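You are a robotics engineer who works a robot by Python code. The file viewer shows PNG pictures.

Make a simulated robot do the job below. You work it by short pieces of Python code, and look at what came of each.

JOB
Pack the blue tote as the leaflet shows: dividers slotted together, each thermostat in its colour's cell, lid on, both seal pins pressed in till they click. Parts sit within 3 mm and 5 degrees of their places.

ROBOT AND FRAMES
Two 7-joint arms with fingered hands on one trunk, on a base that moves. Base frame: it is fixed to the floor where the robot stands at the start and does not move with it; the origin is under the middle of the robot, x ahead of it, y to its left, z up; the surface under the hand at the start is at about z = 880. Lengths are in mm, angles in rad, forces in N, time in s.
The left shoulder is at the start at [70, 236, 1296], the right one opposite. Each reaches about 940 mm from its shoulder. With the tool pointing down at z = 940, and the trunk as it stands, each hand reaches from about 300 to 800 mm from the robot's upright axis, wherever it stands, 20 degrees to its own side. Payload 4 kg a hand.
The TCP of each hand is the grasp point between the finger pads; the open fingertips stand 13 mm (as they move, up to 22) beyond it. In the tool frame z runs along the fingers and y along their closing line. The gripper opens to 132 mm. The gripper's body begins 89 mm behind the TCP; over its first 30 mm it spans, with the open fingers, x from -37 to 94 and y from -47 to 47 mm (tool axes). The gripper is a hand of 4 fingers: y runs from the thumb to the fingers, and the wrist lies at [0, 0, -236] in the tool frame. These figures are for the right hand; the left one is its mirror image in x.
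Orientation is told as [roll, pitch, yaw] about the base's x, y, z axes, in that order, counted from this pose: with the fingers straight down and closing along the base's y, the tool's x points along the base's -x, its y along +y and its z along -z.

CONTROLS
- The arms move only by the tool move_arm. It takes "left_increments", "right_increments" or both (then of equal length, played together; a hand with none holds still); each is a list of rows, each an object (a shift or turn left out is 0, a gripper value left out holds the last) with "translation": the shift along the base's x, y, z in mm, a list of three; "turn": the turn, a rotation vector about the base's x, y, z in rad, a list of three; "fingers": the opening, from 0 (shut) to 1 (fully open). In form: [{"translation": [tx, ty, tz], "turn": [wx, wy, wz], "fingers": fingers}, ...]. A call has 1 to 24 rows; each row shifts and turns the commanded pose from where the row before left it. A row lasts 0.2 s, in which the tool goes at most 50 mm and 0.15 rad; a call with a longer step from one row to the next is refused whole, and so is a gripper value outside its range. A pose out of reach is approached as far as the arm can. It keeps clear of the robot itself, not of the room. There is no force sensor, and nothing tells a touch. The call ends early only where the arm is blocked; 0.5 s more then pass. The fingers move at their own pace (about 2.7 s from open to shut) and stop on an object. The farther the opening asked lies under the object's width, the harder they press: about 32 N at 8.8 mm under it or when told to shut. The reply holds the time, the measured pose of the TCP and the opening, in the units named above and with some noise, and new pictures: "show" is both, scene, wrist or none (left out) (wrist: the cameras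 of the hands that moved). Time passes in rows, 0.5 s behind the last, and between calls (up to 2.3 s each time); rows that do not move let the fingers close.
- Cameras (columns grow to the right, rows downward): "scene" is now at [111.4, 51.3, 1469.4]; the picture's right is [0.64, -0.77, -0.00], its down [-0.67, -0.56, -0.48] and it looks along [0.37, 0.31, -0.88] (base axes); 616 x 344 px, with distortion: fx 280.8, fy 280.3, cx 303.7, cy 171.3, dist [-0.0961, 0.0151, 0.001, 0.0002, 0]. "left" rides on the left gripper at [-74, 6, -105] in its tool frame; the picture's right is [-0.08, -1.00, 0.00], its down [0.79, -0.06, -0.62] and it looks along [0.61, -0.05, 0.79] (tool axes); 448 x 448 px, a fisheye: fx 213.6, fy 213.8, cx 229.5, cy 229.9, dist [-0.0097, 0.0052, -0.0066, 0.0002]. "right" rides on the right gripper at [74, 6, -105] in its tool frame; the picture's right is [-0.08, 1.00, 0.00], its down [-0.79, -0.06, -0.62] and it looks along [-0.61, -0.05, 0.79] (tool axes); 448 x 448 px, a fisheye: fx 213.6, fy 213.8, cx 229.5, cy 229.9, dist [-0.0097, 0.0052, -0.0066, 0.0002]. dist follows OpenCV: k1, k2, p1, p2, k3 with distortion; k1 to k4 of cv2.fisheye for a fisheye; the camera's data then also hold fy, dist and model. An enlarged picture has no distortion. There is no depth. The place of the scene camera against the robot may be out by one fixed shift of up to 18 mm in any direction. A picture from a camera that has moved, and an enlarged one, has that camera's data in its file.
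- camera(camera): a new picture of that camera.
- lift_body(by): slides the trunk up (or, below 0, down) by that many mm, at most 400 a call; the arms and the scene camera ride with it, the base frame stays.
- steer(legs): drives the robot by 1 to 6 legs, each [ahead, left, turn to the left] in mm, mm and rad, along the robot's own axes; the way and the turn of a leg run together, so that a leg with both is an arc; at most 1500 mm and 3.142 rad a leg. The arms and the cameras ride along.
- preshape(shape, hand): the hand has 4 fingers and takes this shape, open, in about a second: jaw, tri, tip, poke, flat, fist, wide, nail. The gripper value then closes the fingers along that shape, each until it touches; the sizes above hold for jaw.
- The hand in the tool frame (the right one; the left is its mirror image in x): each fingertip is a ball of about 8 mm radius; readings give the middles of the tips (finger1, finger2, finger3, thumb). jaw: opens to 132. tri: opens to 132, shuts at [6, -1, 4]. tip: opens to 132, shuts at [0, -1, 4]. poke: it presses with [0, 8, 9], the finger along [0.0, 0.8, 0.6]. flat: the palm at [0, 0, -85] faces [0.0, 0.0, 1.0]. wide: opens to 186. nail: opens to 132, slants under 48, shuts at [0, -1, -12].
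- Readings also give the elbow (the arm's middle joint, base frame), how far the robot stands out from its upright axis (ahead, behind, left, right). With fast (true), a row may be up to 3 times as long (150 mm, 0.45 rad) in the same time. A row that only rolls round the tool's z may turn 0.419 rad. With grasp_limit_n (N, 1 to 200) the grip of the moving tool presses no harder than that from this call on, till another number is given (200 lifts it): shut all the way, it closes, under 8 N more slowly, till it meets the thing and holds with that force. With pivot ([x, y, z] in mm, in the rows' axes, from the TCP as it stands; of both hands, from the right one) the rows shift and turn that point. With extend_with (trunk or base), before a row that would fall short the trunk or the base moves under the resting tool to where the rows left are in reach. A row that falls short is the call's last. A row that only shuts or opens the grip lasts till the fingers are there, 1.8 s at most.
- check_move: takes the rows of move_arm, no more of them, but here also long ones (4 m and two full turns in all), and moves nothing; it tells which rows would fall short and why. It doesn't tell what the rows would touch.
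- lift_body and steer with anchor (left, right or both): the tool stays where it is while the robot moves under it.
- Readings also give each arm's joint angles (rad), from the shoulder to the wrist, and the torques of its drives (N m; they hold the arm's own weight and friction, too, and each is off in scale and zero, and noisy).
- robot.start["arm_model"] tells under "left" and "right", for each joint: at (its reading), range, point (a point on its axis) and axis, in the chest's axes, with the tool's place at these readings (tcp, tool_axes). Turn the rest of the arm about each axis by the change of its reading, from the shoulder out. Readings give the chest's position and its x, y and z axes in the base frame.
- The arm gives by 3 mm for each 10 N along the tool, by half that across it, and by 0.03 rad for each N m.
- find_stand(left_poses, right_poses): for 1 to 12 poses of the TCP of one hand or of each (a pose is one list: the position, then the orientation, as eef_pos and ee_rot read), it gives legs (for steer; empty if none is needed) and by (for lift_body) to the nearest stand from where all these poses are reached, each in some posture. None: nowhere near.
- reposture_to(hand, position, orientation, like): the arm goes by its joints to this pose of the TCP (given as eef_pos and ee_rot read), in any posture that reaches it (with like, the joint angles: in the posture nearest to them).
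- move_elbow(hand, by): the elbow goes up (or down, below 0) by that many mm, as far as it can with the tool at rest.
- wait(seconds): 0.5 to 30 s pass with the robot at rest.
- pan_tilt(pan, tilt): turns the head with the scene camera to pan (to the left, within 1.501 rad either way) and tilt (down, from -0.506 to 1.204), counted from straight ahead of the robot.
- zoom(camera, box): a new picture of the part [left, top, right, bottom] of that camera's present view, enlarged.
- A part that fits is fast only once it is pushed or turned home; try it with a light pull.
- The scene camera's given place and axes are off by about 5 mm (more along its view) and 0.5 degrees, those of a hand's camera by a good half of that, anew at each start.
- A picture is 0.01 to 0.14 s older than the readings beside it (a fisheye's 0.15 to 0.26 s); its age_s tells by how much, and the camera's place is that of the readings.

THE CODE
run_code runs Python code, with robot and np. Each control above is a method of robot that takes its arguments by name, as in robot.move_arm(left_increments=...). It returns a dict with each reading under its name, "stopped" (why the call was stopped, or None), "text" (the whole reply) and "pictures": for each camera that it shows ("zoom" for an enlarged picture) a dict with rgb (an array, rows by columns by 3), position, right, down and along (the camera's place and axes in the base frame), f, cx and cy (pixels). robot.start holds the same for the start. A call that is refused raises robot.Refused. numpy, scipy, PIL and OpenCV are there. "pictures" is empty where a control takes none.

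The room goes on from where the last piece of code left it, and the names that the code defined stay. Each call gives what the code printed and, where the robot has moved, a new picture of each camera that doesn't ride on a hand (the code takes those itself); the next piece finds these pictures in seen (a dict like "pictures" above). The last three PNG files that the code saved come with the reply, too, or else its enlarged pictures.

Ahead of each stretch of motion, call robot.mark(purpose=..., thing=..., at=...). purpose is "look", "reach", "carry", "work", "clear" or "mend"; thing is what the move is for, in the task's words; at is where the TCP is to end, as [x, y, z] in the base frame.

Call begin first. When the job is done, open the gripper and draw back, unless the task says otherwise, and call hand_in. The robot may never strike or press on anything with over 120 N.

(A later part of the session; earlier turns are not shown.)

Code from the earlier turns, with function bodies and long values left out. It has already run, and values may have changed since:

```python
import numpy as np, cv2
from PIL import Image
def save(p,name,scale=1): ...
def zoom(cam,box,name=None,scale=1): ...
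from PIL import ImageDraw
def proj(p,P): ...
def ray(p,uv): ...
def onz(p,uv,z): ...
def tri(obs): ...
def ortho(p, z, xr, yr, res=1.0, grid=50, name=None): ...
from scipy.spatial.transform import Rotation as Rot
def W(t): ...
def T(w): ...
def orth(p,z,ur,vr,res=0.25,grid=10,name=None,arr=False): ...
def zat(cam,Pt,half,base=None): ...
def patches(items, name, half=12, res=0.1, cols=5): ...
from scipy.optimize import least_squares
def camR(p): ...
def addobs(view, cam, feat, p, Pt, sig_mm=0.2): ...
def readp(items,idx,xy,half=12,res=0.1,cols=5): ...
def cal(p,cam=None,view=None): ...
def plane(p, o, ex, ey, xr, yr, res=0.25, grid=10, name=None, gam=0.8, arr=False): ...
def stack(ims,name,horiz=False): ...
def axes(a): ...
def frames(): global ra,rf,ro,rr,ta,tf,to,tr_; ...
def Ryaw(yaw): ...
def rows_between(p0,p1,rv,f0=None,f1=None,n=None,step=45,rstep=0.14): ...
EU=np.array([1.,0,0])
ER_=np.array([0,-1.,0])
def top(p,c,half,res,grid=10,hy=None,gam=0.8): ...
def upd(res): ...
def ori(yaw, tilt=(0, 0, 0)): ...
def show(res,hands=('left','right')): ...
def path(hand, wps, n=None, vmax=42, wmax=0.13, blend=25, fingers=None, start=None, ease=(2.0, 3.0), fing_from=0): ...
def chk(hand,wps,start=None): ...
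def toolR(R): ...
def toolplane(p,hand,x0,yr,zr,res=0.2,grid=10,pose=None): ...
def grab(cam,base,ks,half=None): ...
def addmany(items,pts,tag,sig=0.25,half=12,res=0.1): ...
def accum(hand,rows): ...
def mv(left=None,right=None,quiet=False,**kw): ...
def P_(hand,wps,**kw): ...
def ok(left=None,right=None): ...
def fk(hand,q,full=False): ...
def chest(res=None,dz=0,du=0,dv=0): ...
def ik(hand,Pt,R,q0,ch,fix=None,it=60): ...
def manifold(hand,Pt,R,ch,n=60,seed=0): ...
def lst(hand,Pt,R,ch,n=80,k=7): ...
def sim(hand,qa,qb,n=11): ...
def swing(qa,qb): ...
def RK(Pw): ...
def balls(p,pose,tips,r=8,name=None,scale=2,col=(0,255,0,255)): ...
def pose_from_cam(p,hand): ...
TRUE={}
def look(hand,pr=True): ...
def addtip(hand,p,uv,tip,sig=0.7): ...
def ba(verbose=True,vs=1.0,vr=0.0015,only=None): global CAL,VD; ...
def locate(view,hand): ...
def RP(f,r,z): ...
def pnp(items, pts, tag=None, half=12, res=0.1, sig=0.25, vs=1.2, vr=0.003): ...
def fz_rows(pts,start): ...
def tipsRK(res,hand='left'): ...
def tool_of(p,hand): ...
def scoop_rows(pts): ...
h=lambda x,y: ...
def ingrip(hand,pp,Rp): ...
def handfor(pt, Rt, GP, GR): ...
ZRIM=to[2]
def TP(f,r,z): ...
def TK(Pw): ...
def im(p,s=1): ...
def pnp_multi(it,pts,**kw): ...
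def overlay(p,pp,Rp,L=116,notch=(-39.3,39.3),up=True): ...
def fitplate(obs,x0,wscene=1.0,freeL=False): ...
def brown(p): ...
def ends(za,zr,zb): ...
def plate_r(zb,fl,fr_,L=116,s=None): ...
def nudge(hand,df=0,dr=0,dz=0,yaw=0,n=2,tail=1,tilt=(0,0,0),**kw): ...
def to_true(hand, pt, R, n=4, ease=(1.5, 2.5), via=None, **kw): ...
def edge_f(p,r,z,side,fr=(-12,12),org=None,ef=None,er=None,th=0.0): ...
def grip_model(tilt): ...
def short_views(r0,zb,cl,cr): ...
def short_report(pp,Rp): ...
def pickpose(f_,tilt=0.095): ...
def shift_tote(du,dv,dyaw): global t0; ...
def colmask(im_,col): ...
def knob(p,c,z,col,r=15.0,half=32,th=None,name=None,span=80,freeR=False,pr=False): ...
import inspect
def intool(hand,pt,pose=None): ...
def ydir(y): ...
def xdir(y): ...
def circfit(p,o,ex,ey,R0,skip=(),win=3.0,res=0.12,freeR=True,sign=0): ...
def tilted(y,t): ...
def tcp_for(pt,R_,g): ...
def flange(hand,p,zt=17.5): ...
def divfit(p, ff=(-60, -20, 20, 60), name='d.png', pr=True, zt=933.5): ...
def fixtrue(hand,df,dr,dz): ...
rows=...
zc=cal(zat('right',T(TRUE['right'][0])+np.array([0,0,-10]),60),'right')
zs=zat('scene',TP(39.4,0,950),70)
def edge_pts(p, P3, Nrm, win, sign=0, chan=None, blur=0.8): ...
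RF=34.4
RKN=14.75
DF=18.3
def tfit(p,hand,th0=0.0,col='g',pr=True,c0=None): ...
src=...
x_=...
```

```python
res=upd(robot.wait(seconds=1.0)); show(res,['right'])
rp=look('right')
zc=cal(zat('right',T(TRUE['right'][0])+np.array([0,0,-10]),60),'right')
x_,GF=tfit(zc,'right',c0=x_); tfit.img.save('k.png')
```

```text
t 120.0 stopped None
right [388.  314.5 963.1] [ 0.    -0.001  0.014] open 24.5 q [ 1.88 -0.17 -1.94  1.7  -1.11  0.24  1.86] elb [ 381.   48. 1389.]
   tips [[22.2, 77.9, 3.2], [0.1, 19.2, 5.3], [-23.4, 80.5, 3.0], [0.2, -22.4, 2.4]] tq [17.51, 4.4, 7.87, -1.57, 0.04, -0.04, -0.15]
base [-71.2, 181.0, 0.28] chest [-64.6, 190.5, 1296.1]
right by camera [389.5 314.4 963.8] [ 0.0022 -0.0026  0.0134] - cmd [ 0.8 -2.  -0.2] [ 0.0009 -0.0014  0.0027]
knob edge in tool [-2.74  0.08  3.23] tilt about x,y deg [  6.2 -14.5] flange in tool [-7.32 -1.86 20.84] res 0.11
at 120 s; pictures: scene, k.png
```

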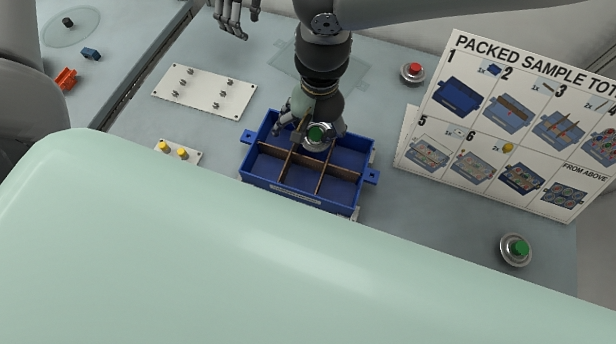

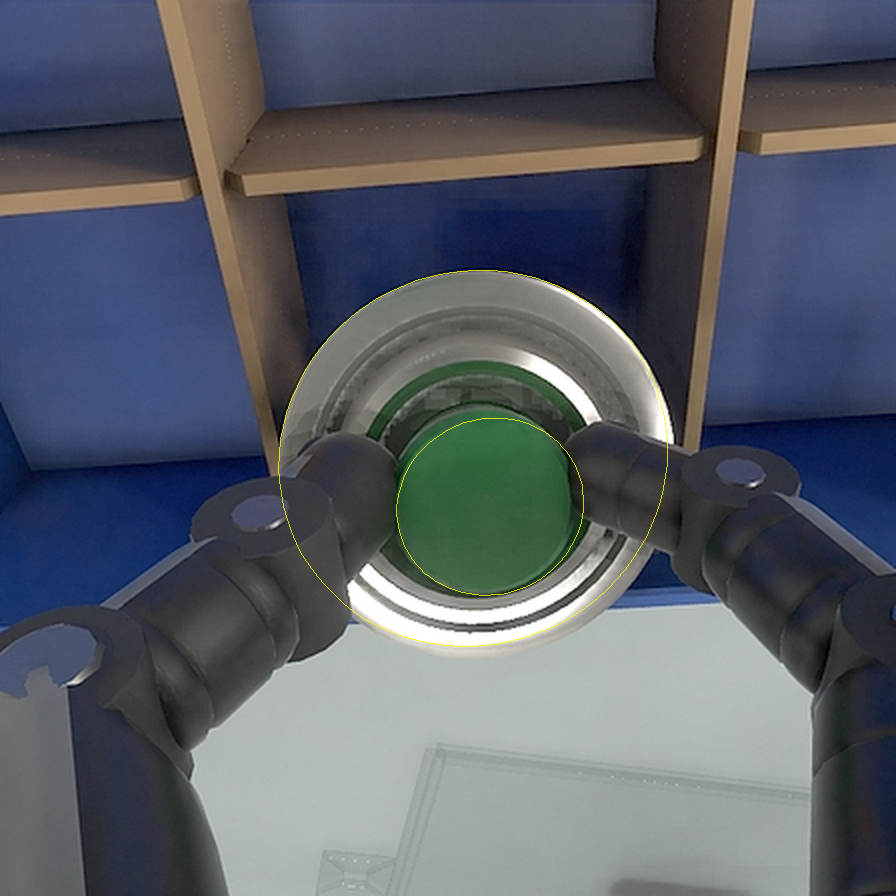

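```python
def tr(df=0,dr=0,dz=0,**k): return dict(translation=W(tf*df+tr_*dr+np.array([0,0,dz])).tolist(),**k)
rows=[tr(4,0,3),tr(6,0,2),tr(5),tr(3),tr(1.5),{},tr(-6),tr(-9),tr(-6.5),{},{}]
res=mv(right=rows)
rp=look('right')
zc=cal(zat('right',T(TRUE['right'][0])+np.array([0,0,-15]),75),'right')
x_,GF=tfit(zc,'right',c0=[0,-1.5,2,0,-0.05],wins=(3,1.5,0.8)); tfit.img.save('k.png'); o_=divfit(zc)
```

```text
t 122.2 stopped None
right [387.3 315.5 968.2] [ 0.    -0.003  0.014] open 24.5 q [ 1.9  -0.16 -1.93  1.71 -1.11  0.26  1.87] elb [ 379.   49. 1393.]
   tips [[22.2, 77.9, 3.2], [0.1, 19.2, 5.3], [-22.9, 78.4, 2.9], [0.2, -22.4, 2.4]] tq [17.09, 5.02, 7.78, -1.96, 0.03, 0.06, -0.19]
base [-71.2, 181.0, 0.28] chest [-64.4, 189.1, 1294.9]
   err [ 0.6 -0.9 -0.8] [-0.0013 -0.0018  0.0034]
right by camera [387.1 314.3 971.1] [ 0.0013 -0.0023  0.0129] - cmd [ 0.4 -2.1  2.1] [-0.0001 -0.0011  0.0023]
knob edge in tool [-2.26 -1.21  2.73] tilt about x,y deg [ 2.2 -2.7] flange in tool [-3.12 -1.9  20.99] res 0.11
L [(-35, 1.2), (-25, 1.2), (-15, 1.3), (15, 1.4), (25, 1.4), (35, 1.5), (45, 1.5)]
R [(15, 0.7), (25, 0.8), (45, 1.7)]
long [(-85, -0.1), (-75, -0.1), (-65, -0.2), (-55, -0.2), (-25, -0.3), (-15, -0.5), (-5, -0.6), (25, -0.7), (55, -0.6), (65, -0.6), (75, -0.7), (85, -0.7), (95, -0.7)]
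at 122 s; pictures: scene, k.png, d.png
```

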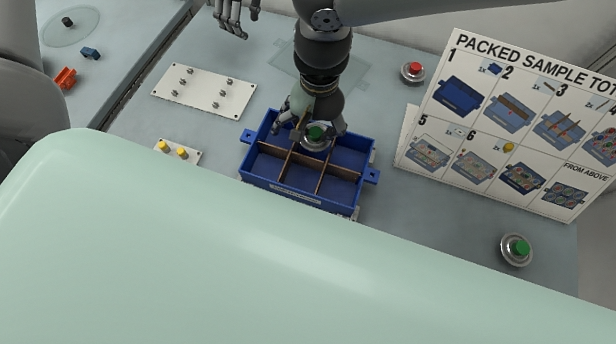

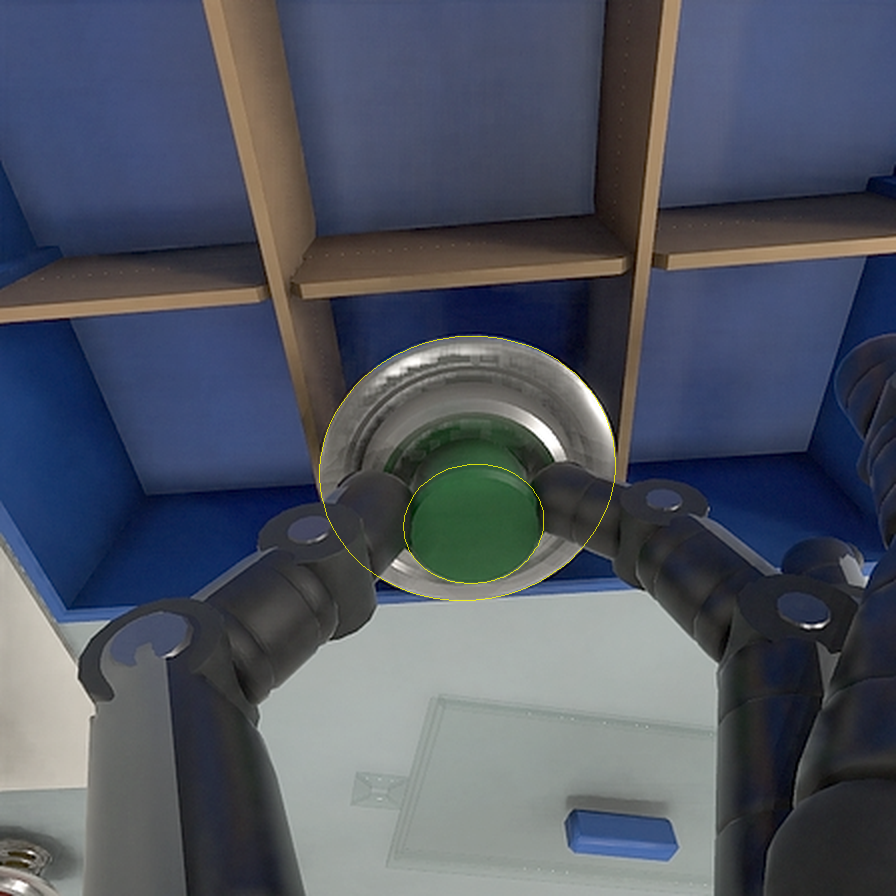

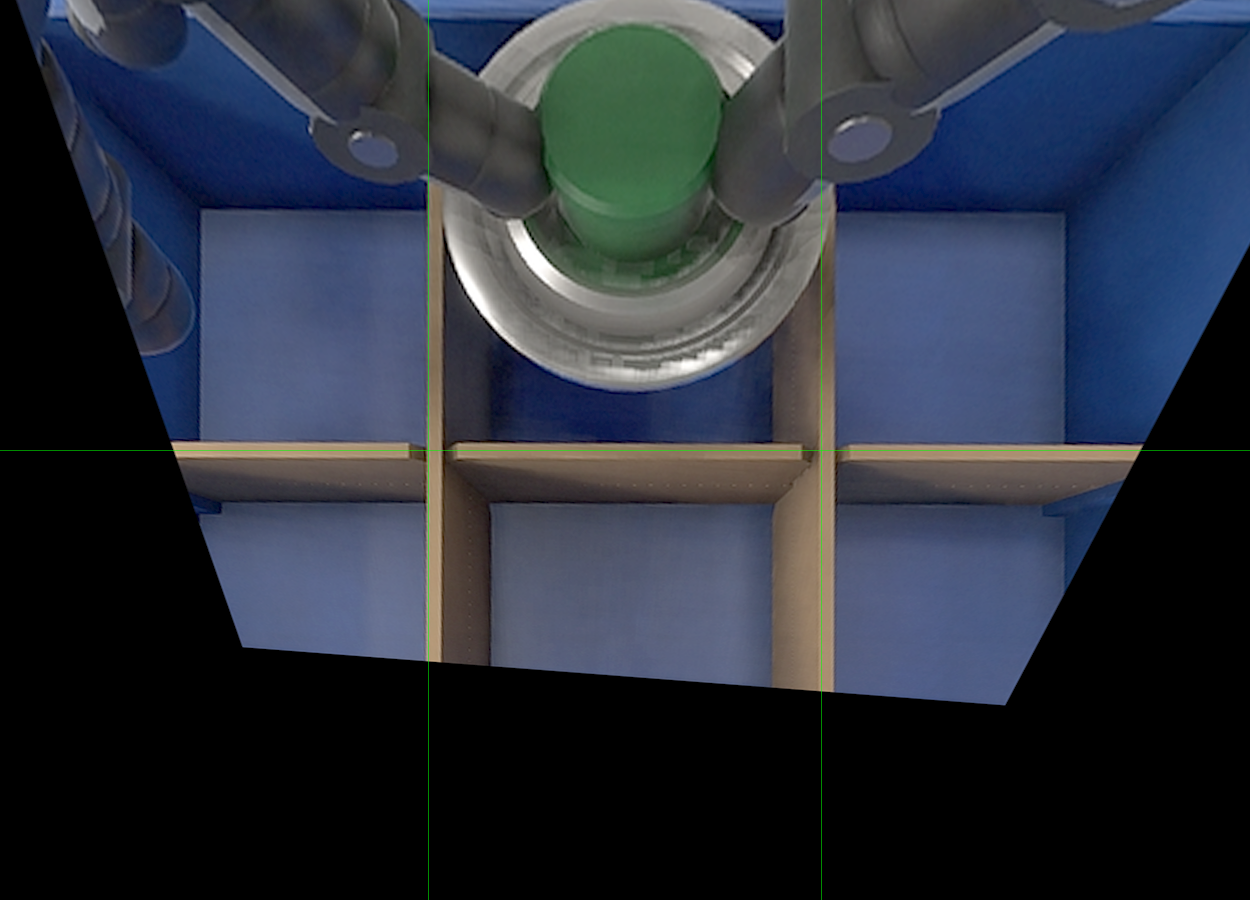

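```python
robot.mark(purpose='carry',thing='green thermostat into the back middle cell',at=W((385,316,935)).tolist())
rows=[tr(-2.3,-0.8,-1),tr(-0.2,-0.2,-3),tr(0,0,-6),tr(0,0,-8),tr(0,0,-8),tr(0,0,-6),tr(0,0,-2.5),{},{}]
res=mv(right=rows)
rp=look('right')
zc=cal(zat('right',T(TRUE['right'][0])+np.array([0,0,-5]),70),'right')
x_,GF=tfit(zc,'right',c0=x_,wins=(2,1.2,0.8)); tfit.img.save('k.png'); o_=divfit(zc,name=None)
print('flange in tote',TK(TRUE['right'][0]+toolR(TRUE['right'][1])@GF))
zs=zat('scene',TP(39.4,0,930),55); save(zs,'s.png',2)
zl=cal(zat('left',TP(39.4,0,935),70),'left'); save(zl,'l.png',2)
```

```text
t 124.1 stopped None
right [382.8 315.7 934.3] [ 0.    -0.001  0.014] open 24.5 q [ 1.83 -0.19 -1.98  1.69 -1.09  0.2   1.86] elb [ 384.   56. 1369.]
   tips [[22.2, 77.9, 3.2], [0.1, 19.2, 5.3], [-22.9, 78.4, 2.9], [0.2, -22.4, 2.4]] tq [17.99, 4.01, 7.99, -1.03, 0.01, -0.1, -0.13]
base [-71.2, 181.0, 0.28] chest [-64.5, 189.2, 1294.9]
   err [-1.4 -1.7 -0.2] [-0.0014  0.0002  0.0034]
right by camera [383.7 316.5 936.3] [ 0.0015 -0.0013  0.014 ] - cmd [-0.5 -0.8  1.8] [0.0002 0.     0.0034]
knob edge in tool [-2.25 -1.13  2.6 ] tilt about x,y deg [ 2.1 -2.3] flange in tool [-2.97 -1.81 20.88] res 0.11
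L [(-35, 0.3), (-25, 0.3), (-15, 0.3), (15, 0.3), (25, 0.4), (65, 0.4)]
R [(15, -1.0), (25, -1.0)]
long [(-65, -1.3), (-55, -1.3), (-25, -1.3), (-15, -1.4), (-5, -1.4), (15, -1.5), (25, -1.4), (55, -1.5), (65, -1.5), (75, -1.5)]
flange in tote [ 37.8  -0.3 915.4]
at 124 s; pictures: scene, k.png, s.png, l.png
```

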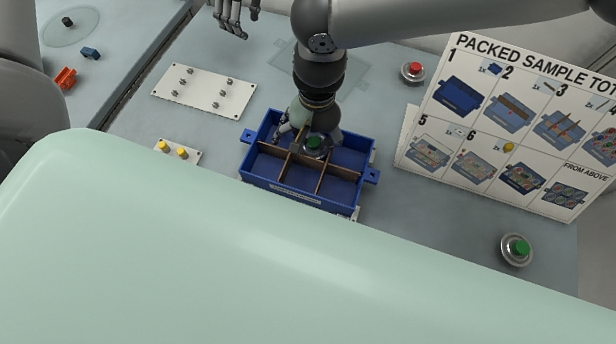

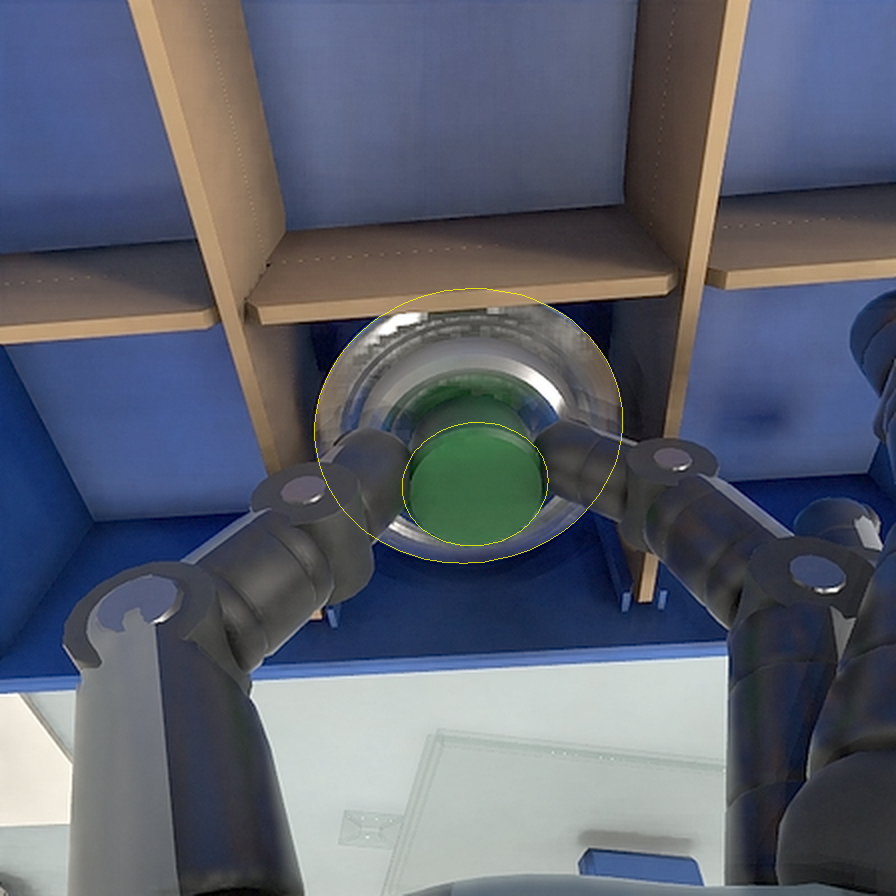

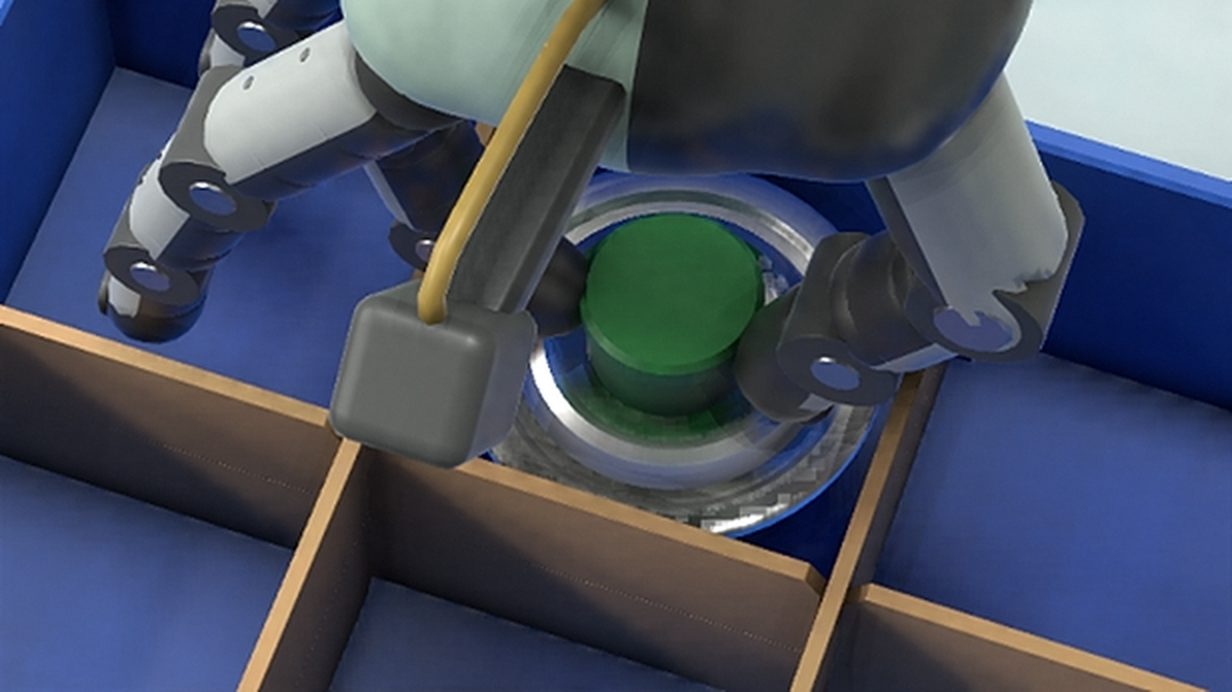

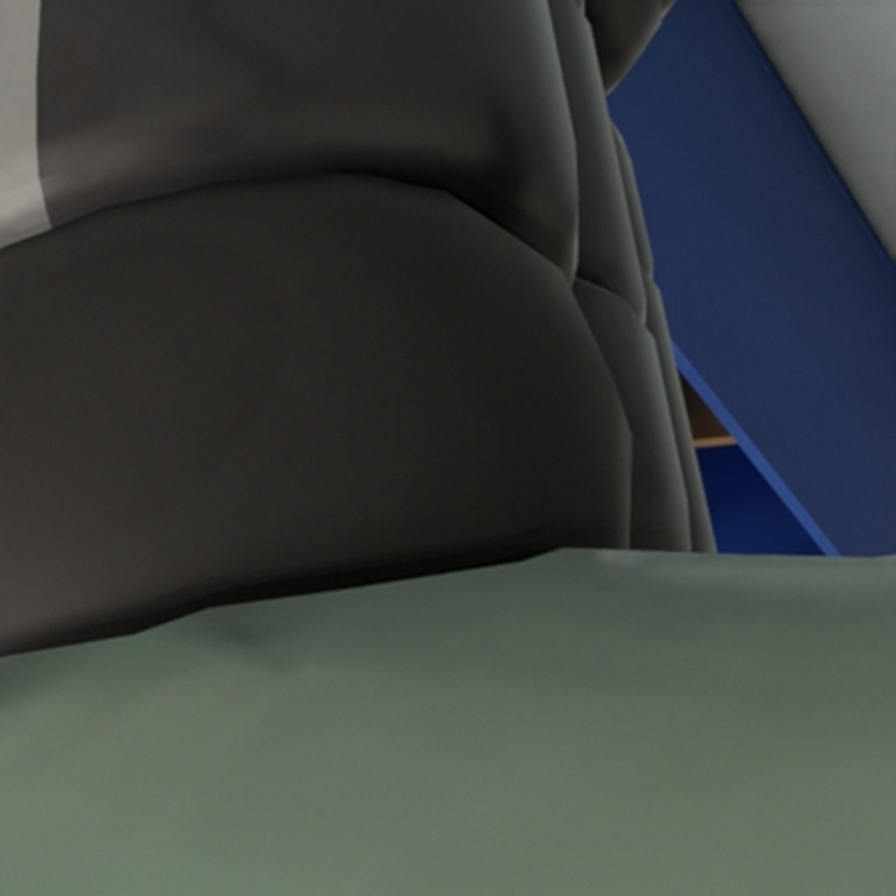

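```python
rows=[tr(0.5,0,-3),tr(0,0,-1.5),{}]
res=mv(right=rows)
robot.mark(purpose='clear',thing='green thermostat in the back middle cell',at=W((384,316,975)).tolist())
rows=[{'fingers':36/132},{},tr(0,0,4),tr(0,0,14),tr(0,0,18)]
res=mv(right=rows)
rp=look('right')
zc=cal(zat('right',TP(39.4,0,920),70),'right'); save(zc,'c.png',2); o_=divfit(zc,name=None)
k_=knob(zc,TP(39.4,0,0),928.5,'g',pr=True,r=14.8); print(TK(W(k_)))
zs=zat('scene',TP(39.4,0,925),55); save(zs,'s.png',2)
```

```text
t 124.8 stopped None
right [383.9 316.7 931.5] [ 0.006 -0.003  0.012] open 24.5 q [ 1.83 -0.18 -1.98  1.69 -1.08  0.19  1.86] elb [ 383.   53. 1367.]
   tips [[22.2, 77.9, 3.2], [0.1, 19.2, 5.3], [-22.9, 78.4, 2.9], [0.2, -22.4, 2.4]] tq [16.21, 3.94, 6.9, -1.14, 0.17, -0.28, -0.17]
base [-71.2, 181.0, 0.28] chest [-64.9, 188.6, 1295.0]
   err [-0.8 -0.7  1.5] [ 0.0047 -0.0017  0.0014]
t 127.1 stopped None
right [384.6 315.8 966. ] [ 0.001 -0.004  0.013] open 38.1 q [ 1.9  -0.17 -1.94  1.72 -1.11  0.26  1.87] elb [ 379.   48. 1393.]
   tips [[22.9, 92.6, -3.7], [-0.4, 27.7, 4.6], [-22.5, 94.7, -5.7], [-0.1, -28.8, 3.9]] tq [17.01, 3.97, 7.58, -1.84, -0.03, 0.06, -0.21]
base [-71.2, 181.1, 0.28] chest [-63.2, 189.4, 1293.7]
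   err [-0.1 -1.6  0. ] [-0.0003 -0.0027  0.0024]
right by camera [385.5 314.9 967.5] [ 0.0013 -0.0014  0.014 ] - cmd [ 0.9 -2.4  1.5] [-0.     -0.0001  0.0033]
L [(-25, 0.6), (-15, 0.7), (15, 0.8), (25, 0.8), (35, 0.9), (65, 1.2)]
R []
long [(-55, -0.1), (-25, -0.1), (-15, -0.1), (-5, -0.2), (5, -0.2), (15, -0.3), (25, -0.3), (55, -0.3), (65, -0.3)]
knob right [390.2 311.9 928.5] r 14.8 n 50 med res 0.09
[ 41.2   2.6 928.5]
at 127 s; pictures: scene, c.png, s.png
```

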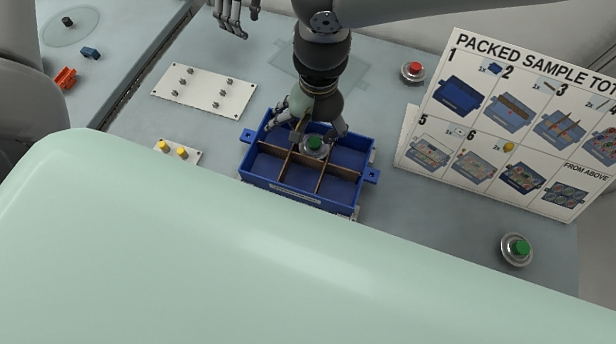

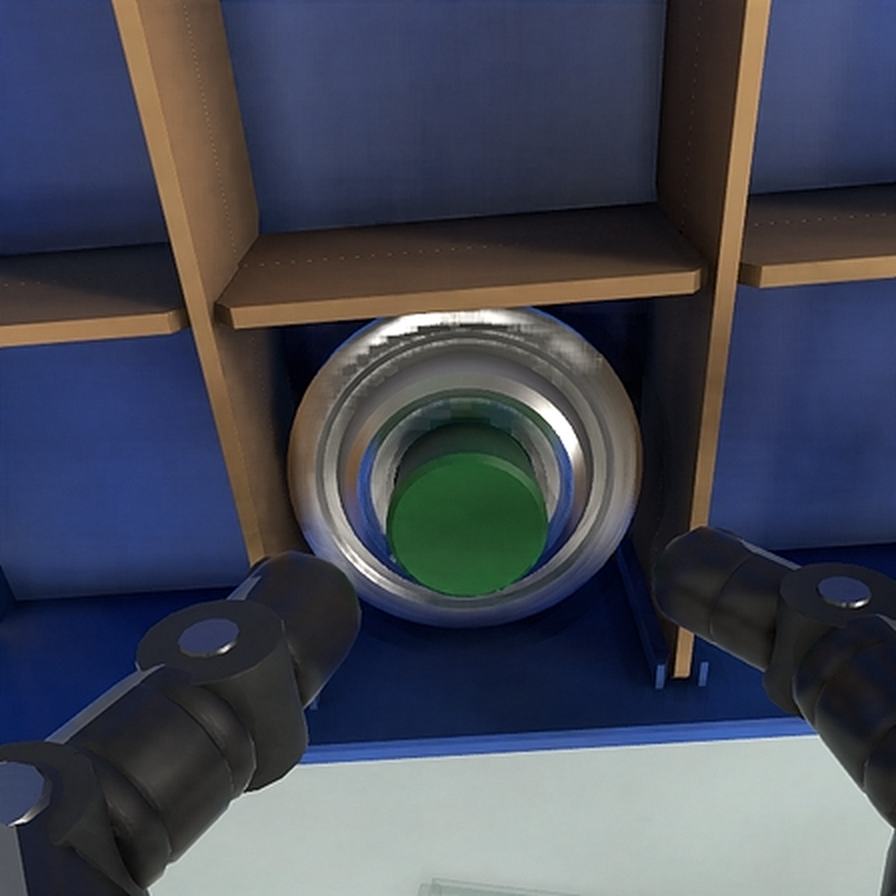

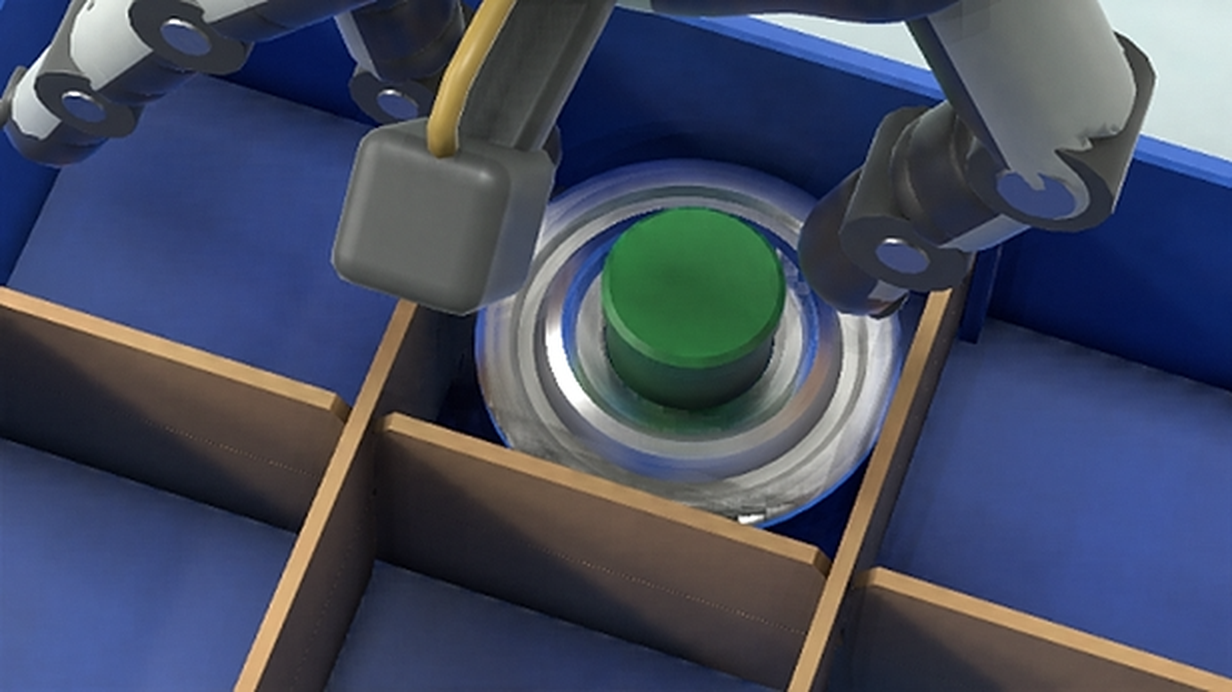

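```python
def shifted(p,x):
    q=dict(p); Rm=Rot.from_rotvec(W(x[3:]/1000.)).as_matrix(); q['position']=p['position']+W(x[:3])
    q['right'],q['down'],q['along']=Rm@p['right'],Rm@p['down'],Rm@p['along']; return q
UZ=np.array([0,0,1.])
def rim_model():
    P=[];N=[]
    for sg in (-1,1):
        for r0 in np.arange(-108,109,6.):
            P+= [TP(sg*81.4,r0,ZRIM),TP(sg*77.2,r0,ZRIM)]; N+=[sg*tf,-sg*tf]
        for f0 in np.arange(-69,70,6.):
            if abs(f0)>19: P.append(TP(f0,sg*121,ZRIM)); N.append(sg*tr_)
            P.append(TP(f0,sg*116.9,ZRIM)); N.append(-sg*tr_)
    return np.array(P),np.array(N)
def locate(ps,pr=True,x0=None,rs_=1.5,name=None):
    # ps: pictures from one and the same camera pose; returns the shift (table mm, mrad) that fits them to the rim
    P,N=rim_model(); x=np.zeros(6) if x0 is None else np.array(x0,float)
    for win in (3.5,2.0,1.0):
        obs=[]
        for p in ps:
            q=shifted(p,x); vis=((W(P)-q['position'])@q['along'])/np.linalg.norm(W(P)-q['position'],axis=1)>0.5
            e,s1=edge_pts(q,W(P[vis]),W(N[vis]),win,sign=-1,chan=(-1,0,1),blur=0.6); k=s1>3.0
            if k.sum(): obs.append((p,np.array([ray(p,a) for a in e[k]]),P[vis][k],N[vis][k],e[k]))
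        def rs(x):
            Rm=Rot.from_rotvec(W(x[3:]/1000.)).as_matrix(); r_=[]
            for p,D,P1,N1,e in obs:
                D1=T(D@Rm.T); o=T(p['position'])+x[:3]; X=o+D1*((ZRIM-o[2])/D1[:,2])[:,None]; r_.append(((X-P1)*N1).sum(1))
            return np.r_[np.concatenate(r_),x[:3]*0.05,x[3:]/rs_*0.3]
        s_=least_squares(rs,x,loss='cauchy',f_scale=0.25 if win<3 else 0.6); x=s_.x
    n_=len(s_.fun)-6
    if pr: print('located: shift',x[:3].round(2),'mrad',x[3:].round(1),'n',n_,'med',np.median(np.abs(s_.fun[:n_])).round(2))
    if name:
        p=obs[0][0]; I=Image.fromarray(np.clip(255*(p['rgb']/255.)**0.6,0,255).astype(np.uint8)); I=I.resize((I.width*2,I.height*2),Image.LANCZOS); d=ImageDraw.Draw(I)
        for e,r1 in zip(obs[0][4],s_.fun): a,b=(e+0.5)*2; d.ellipse([a-1.5,b-1.5,a+1.5,b+1.5],fill=(0,255,0) if abs(r1)<0.4 else (255,0,0))
        I.save(name)
    return x
xx=locate([rp,zc],name='a.png')
zc2=shifted(zc,xx); o_=divfit(zc2,name=None)
for zk in (927.5,928.5): 
    k_=knob(zc2,TP(39.4,0,0),zk,'g',pr=True,freeR=True); print(TK(W(k_)))
for zf in (908,910):
    q,e=circfit(zc2,TP(40,1.5,zf),tr_,tf,34.4,skip=((270,50),),win=2); print(zf,q.round(2)+[1.5,40,0],e)
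circfit.img.save('k.png')
```

```text
located: shift [-0.22  1.03 -1.77] mrad [ 1.6 -3.3  1.9] n 156 med 0.22
L [(-25, -0.2), (-15, -0.1), (15, -0.1), (25, -0.1), (35, -0.1), (65, 0.1)]
R []
long [(-65, -0.1), (-55, -0.3), (-25, -0.3), (-15, -0.3), (-5, -0.4), (5, -0.4), (15, -0.5), (25, -0.4), (55, -0.4), (65, -0.4)]
knob right [390.5 313.4 927.5] r 14.49 n 50 med res 0.05
[ 41.6   1.2 927.5]
knob right [390.  313.4 928.5] r 14.37 n 50 med res 0.03
[ 41.1   1.2 928.5]
908 [ 1.5  37.9  33.98] 0.5645553467402848
910 [ 1.18 40.83 35.05] 0.049684266513004616
at 127 s; pictures: a.png, k.png
```

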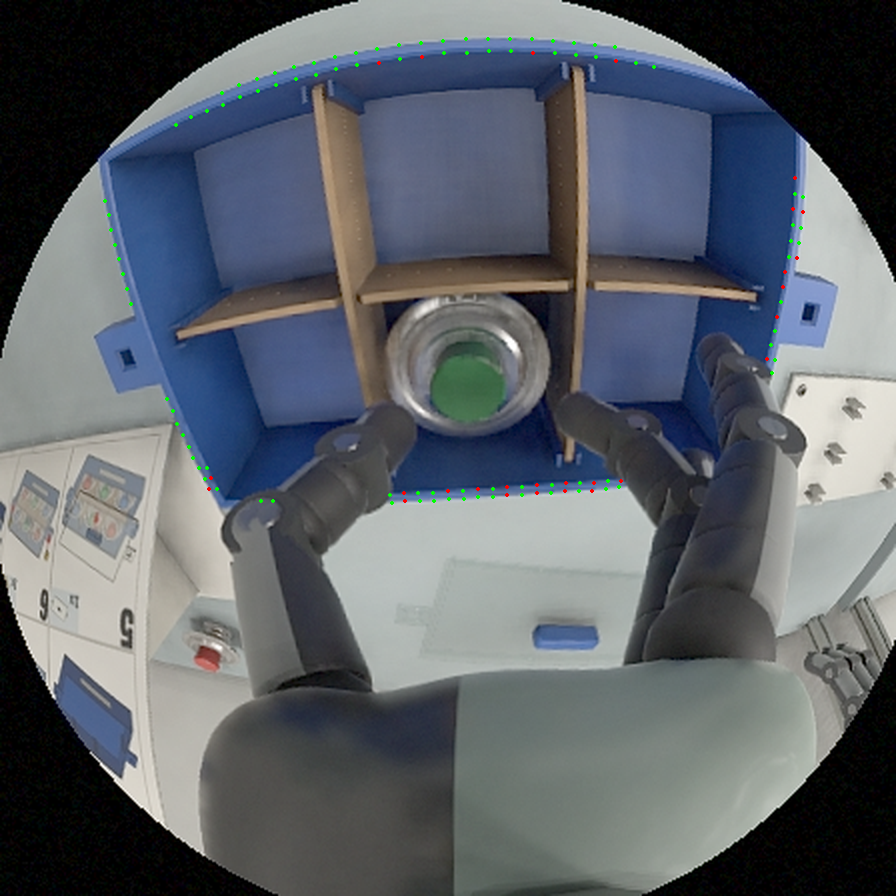

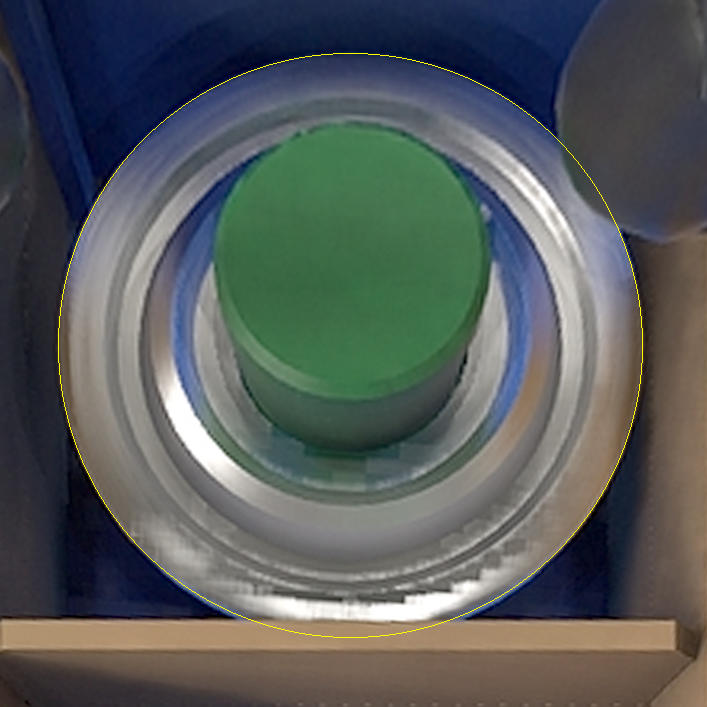

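```python
RF=35.0; RKN=14.5; DF=18.6
zs=cal(zat('scene',(315,-150,915),50),'scene',view='nowscene')
g2=knob(zs,[315,-150],925,'g',pr=True,r=14.5,span=60); knob.img.save('k.png')
TL=0.06
for yw in (-0.35,-0.6,-np.pi/4):
    print(yw,chk('right',[((g2[0],g2[1],965),tilted(yw,TL)),((g2[0],g2[1],923),None),((g2[0],g2[1],1005),None),(TP(-39.4,0,1005),tilted(-np.pi/4+ta,TL)),(TP(-39.4,0,926),None)]))
print([j['range'] for j in robot.start['arm_model']['right']['joints']] if 'joints' in robot.start['arm_model']['right'] else robot.start['arm_model']['right'])
```

```text
knob scene [ 314.6 -149.7  925. ] r 14.5 n 50 med res 0.05
-0.35 right hand would fall short: row 4 (row 4: joint 4, 5 at its end (1 is at the shoulder); short by 429.0 mm and 0.401 rad; another posture of the arm reaches the last pose; with extend_with the robot looks for a place from which the rows are in reach)
-0.6 right hand would fall short: row 4, 5 (row 4: joint 4, 5 at its end (1 is at the shoulder); short by 437.0 mm and 0.157 rad; another posture of the arm reaches the last pose; with extend_with the robot looks for a place from which the rows are in reach)
-0.7853981633974483 right hand would fall short: row 4, 5 (row 4: joint 4, 5 at its end (1 is at the shoulder); short by 441.0 mm and 0.017 rad; another posture of the arm reaches the last pose; with extend_with the robot looks for a place from which the rows are in reach)
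{'at': [2.37958, 0.03176, -1.77797, 1.75702, -1.21754, 0.758, 1.77814], 'range': [[-1.15192, 2.96706], [-0.40143, 2.56563], [-2.56563, 2.56563], [0.03491, 2.51327], [-1.46608, 1.46608], [-2.00713, 2.00713], [-3.00197, 3.00197]], 'point': [[67.0, -164.5, 0.1], [67.0, -237.8, 0.0], [138.8, -241.2, 75.5], [311.5, -218.6, 248.0], [344.9, 57.2, 199.8], [398.0, 68.4, 143.0], [398.2, 68.5, 88.0]], 'axis': [[0.0, -1.0, -0.0018], [0.7251, 0.0012, -0.6887], [0.6883, -0.033, 0.7247], [-0.7051, 0.2044, 0.679], [0.708, 0.1487, 0.6904], [-0.2063, 0.9785, 0.0008], [0.0038, 0.0016, -1.0]], 'slides': [False, False, False, False, False, False, False], 'tcp': [398.8, 68.8, -93.3], 'tool_axes': [[-1.0, -0.0004, -0.0038], [-0.0004, 1.0, 0.0016], [0.0038, 0.0016, -1.0]]}
at 127 s; pictures: scene, k.png
```

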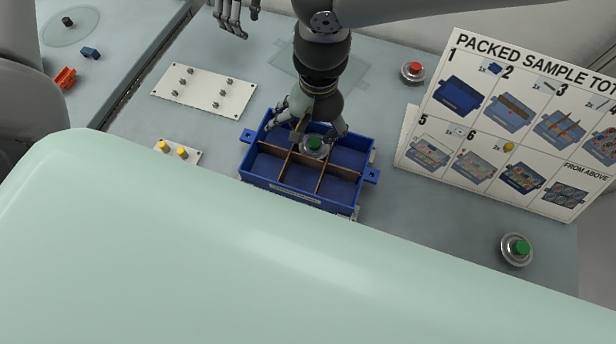

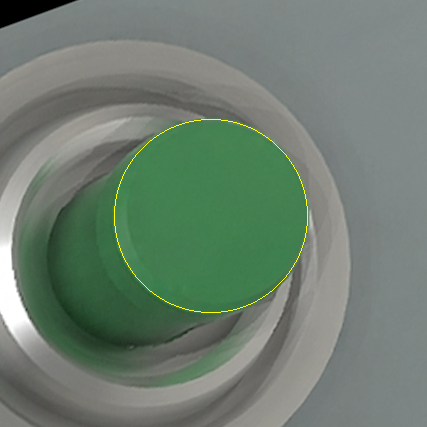

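```python
for yw in (-0.35,-0.6,-np.pi/4):
    Rp=tilted(yw,TL); Rq=tilted(-np.pi/4+ta,TL)
    print(yw,chk('right',[((385,280,988),None),((345,-40,985),Rp),((g2[0],g2[1],963),Rp),((g2[0],g2[1],923),None),((g2[0]+8,g2[1]+5,960),None),((345,-40,985),None),((335,140,1003),Rq),(TP(-39.4,0,1003),Rq),(TP(-39.4,0,926),None)]))
```

```text
-0.35 every row is in reach
-0.6 every row is in reach
-0.7853981633974483 every row is in reach
at 127 s; pictures: scene
```

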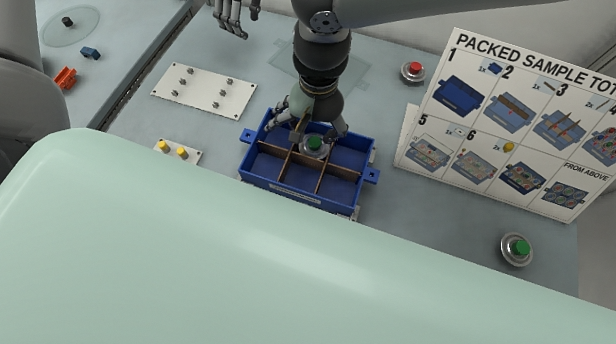

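```python
Rq=tilted(-np.pi/4+ta,TL)
robot.mark(purpose='reach',thing='second green thermostat',at=W((g2[0],g2[1],923)).tolist())
rows=P_('right',[((380,270,992),ori(-0.05)),((348,-40,988),Rq),((g2[0]+1,g2[1]+3,958),Rq)],blend=50,vmax=46,fingers=48/132)+[{},{}]
print(len(rows)); assert ok(right=rows)
res=mv(right=rows,grasp_limit_n=200)
rp=look('right'); save(rp,'r.png',2)
zr=cal(zat('right',(g2[0],g2[1],920),50),'right')
g2r=knob(zr,g2,925,'g',freeR=True,pr=True,r=14.5); knob.img.save('k.png'); print(intool('right',g2r))
q,e=circfit(zr,np.array([g2r[0],g2r[1],906.5]),ER_,EU,35,win=2); print(q,e)
```

```text
14
t 130.7 stopped None
right [ 314.5 -145.3  957.6] [ 0.062 -0.001 -0.767] open 47.8 q [ 2.06  1.44 -2.2   2.45 -1.37 -0.09  1.75] elb [ 126. -379. 1313.]
   tips [[22.9, 103.4, -12.0], [-0.1, 32.2, 4.9], [-23.1, 101.9, -11.8], [0.5, -33.7, 3.8]] tq [7.88, -5.96, 6.82, 0.94, 0.23, 0.04, -0.12]
base [-71.2, 181.0, 0.28] chest [-65.4, 186.7, 1296.2]
   err [-1.1  1.4 -0.4] [ 0.0007 -0.0021  0.0046]
right by camera [ 317.2 -145.2  959.2] [ 0.0612 -0.0045 -0.7654] - cmd [1.6 1.5 1.2] [-0.0023 -0.004   0.0062]
knob right [ 316.5 -149.4  925. ] r 14.63 n 50 med res 0.03
[-2.28636418 -5.63569407 33.90682767]
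[ 0.3675438   0.35807213 34.71817243] 0.04657718194457772
at 131 s; pictures: scene, r.png, k.png
```

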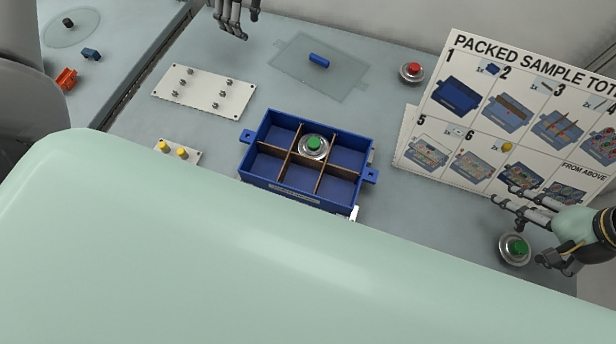

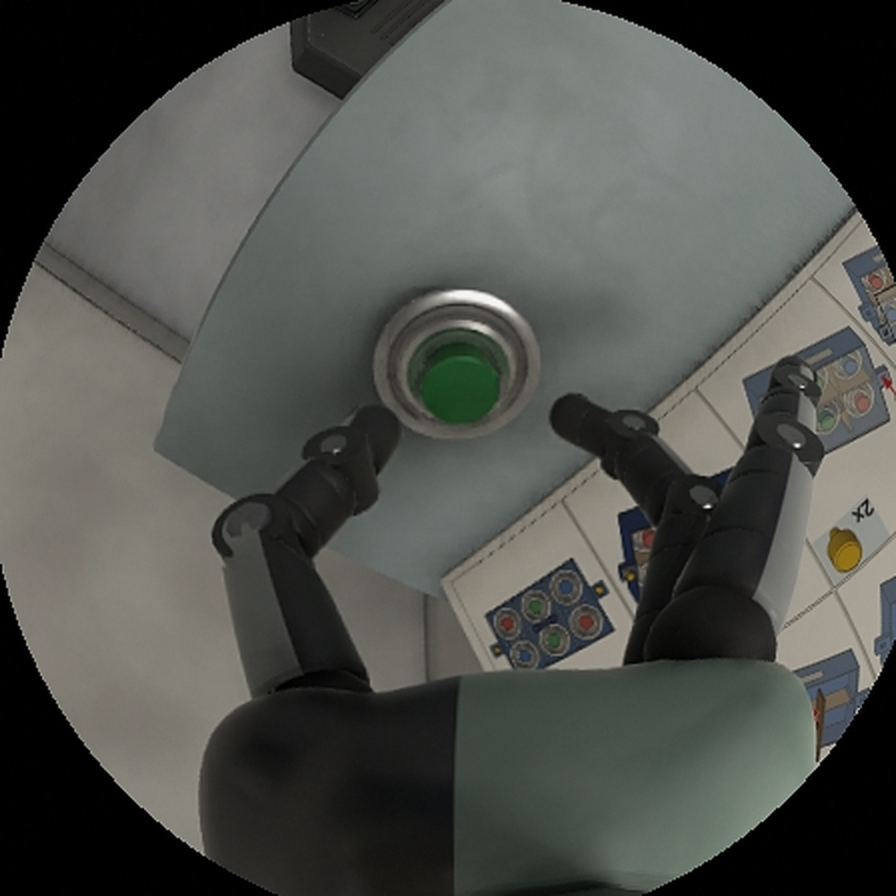

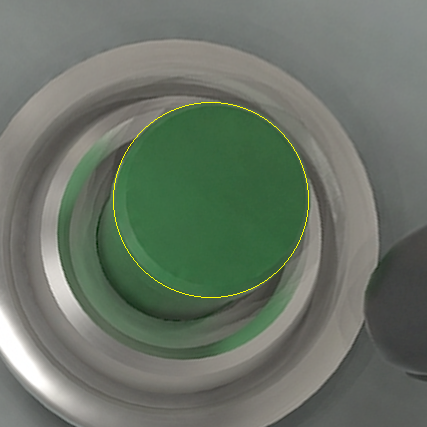

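```python
k0=intool('right',g2r)
x_,g_=tfit(zr,'right',c0=[k0[0],k0[1],k0[2],0.0,0],wins=(1.5,1.0,0.7)); tfit.img.save('k.png')
tips=np.array(res['right_fingertips']); pos,R_=TRUE['right']; M=toolR(R_)
ims=[]
for t in (tips[3],tips[1]):
    Pt=T(pos+M@t); zb=cal(zat('right',Pt,22),'right'); a=W(Pt)-zb['position']; a/=np.linalg.norm(a)
    ex=M[:,1]-a*(a@M[:,1]); ex/=np.linalg.norm(ex); ey=np.cross(ex,a)
    if ey@M[:,0]<0: ey=-ey
    I=plane(zb,Pt,T(ex),T(ey),(-16,16),(-16,16),0.06,grid=2,gam=0.5); ims.append(I); print('up in tool',(M.T@ey).round(2),'right',(M.T@ex).round(2))
stack(ims,'b.png',horiz=True); print(tips)
```

```text
knob edge in tool [-3.35 -5.78 35.08] tilt about x,y deg [3.4 0.2] flange in tool [-3.29 -6.9  53.65] res 0.09
up in tool [0.83 0.   0.56] right [-0.13  0.97  0.2 ]
up in tool [ 0.83 -0.    0.56] right [ 0.13  0.97 -0.2 ]
[[ 22.9 103.4 -12. ]
 [ -0.1  32.2   4.9]
 [-23.1 101.9 -11.8]
 [  0.5 -33.7   3.8]]
at 131 s; pictures: k.png, b.png
```

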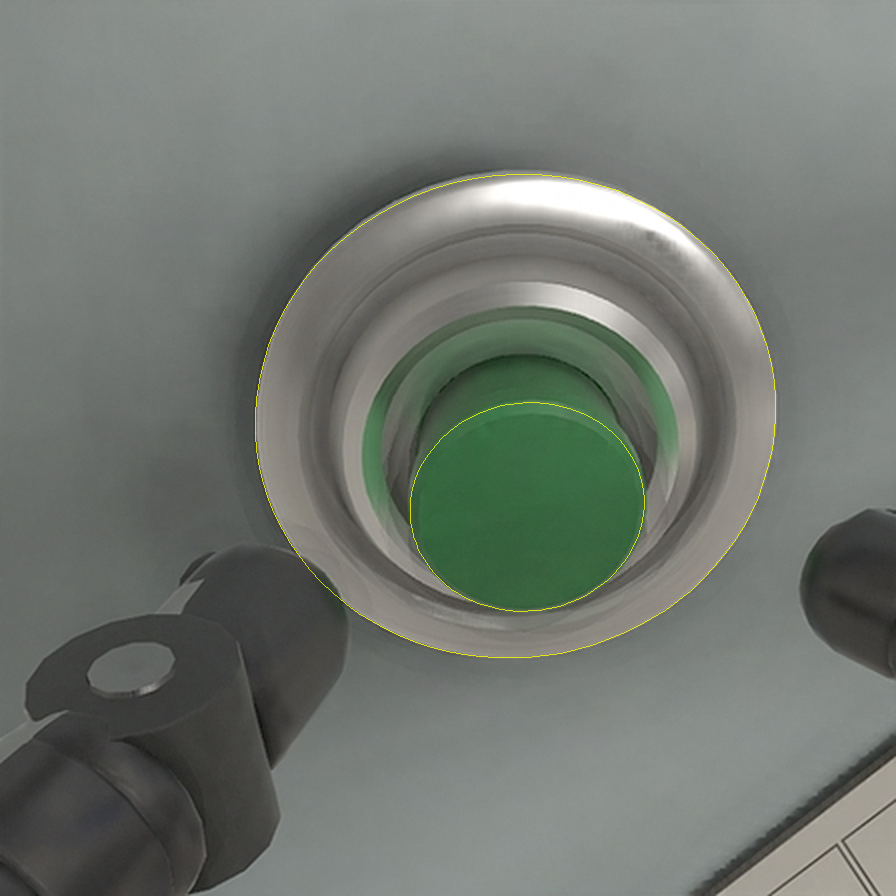

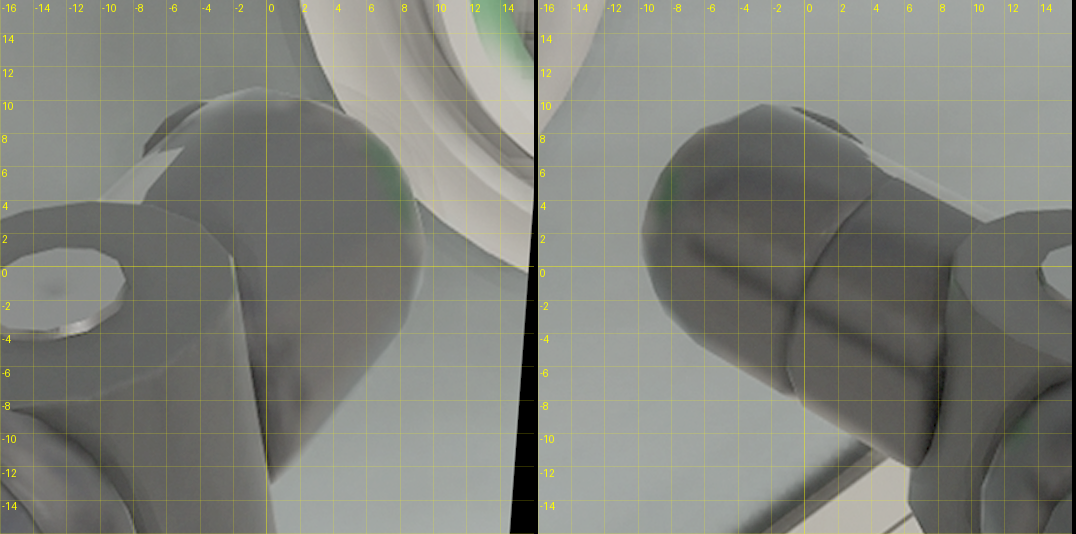

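```python
KT=np.array([-0.5,-1.1,3.0])
def grasp_rows(x_,Rg,n=4):
    pos,R_=TRUE['right']; kw=pos+toolR(R_)@x_[:3]
    tg=T(kw-toolR(Rg)@KT); print('knob',T(kw).round(1),'tcp',tg.round(1))
    return to_true('right',tg,Rg,n=n,fingers=40/132)+[{'fingers':26/132},{},{}]
res=mv(right=grasp_rows(x_,Rq))
robot.mark(purpose='carry',thing='green thermostat to the front middle cell',at=W(TP(-39.4,0,929)).tolist())
res=mv(right=[tr(0,0,4),tr(0,0,8),tr(0,0,8),{}])
rp=look('right')
zr=cal(zat('right',T(TRUE['right'][0])+np.array([0,0,-10]),50),'right')
x_,GF=tfit(zr,'right',c0=[-0.5,-1.1,3,0.06,0],wins=(2.5,1.2,0.7)); tfit.img.save('k.png')
```

```text
knob [ 317.2 -150.2  923.8] tcp [ 317.5 -149.2  926.9]
t 133.4 stopped None
right [ 315.1 -152.1  925.1] [ 0.058  0.    -0.774] open 26.5 q [ 1.97  1.44 -2.24  2.4  -1.29 -0.17  1.69] elb [ 125. -379. 1307.]
   tips [[22.9, 92.0, -3.4], [-0.5, 20.2, 5.1], [-22.8, 90.3, -3.5], [0.3, -22.4, 3.4]] tq [8.68, -4.28, 6.83, 1.87, 0.13, 0.04, -0.18]
base [-71.2, 181.0, 0.28] chest [-65.3, 186.6, 1296.2]
   err [-0.7 -1.4 -0.6] [-0.0037 -0.0026  0.0038]
t 134.7 stopped None
right [ 315.3 -152.3  945.5] [ 0.058  0.    -0.776] open 25.6 q [ 2.01  1.45 -2.19  2.42 -1.35 -0.12  1.71] elb [ 123. -378. 1309.]
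   tips [[23.3, 93.1, -4.1], [0.1, 17.7, 3.6], [-23.0, 94.5, -5.6], [-0.2, -21.3, 3.7]] tq [8.85, -5.19, 6.99, 1.48, 0.07, 0.04, -0.12]
base [-71.2, 181.0, 0.28] chest [-65.3, 186.6, 1296.2]
   err [-0.6 -1.5 -0.2] [-0.0037 -0.0026  0.0018]
right by camera [ 315.4 -152.5  947.7] [ 0.0575  0.0006 -0.7757] - cmd [-0.5 -1.8  2. ] [-0.0037 -0.0018  0.0021]
knob edge in tool [ 0.38 -0.63 -0.5 ] tilt about x,y deg [4.  2.3] flange in tool [ 1.13 -1.95 18.04] res 0.0
at 135 s; pictures: scene, k.png
```

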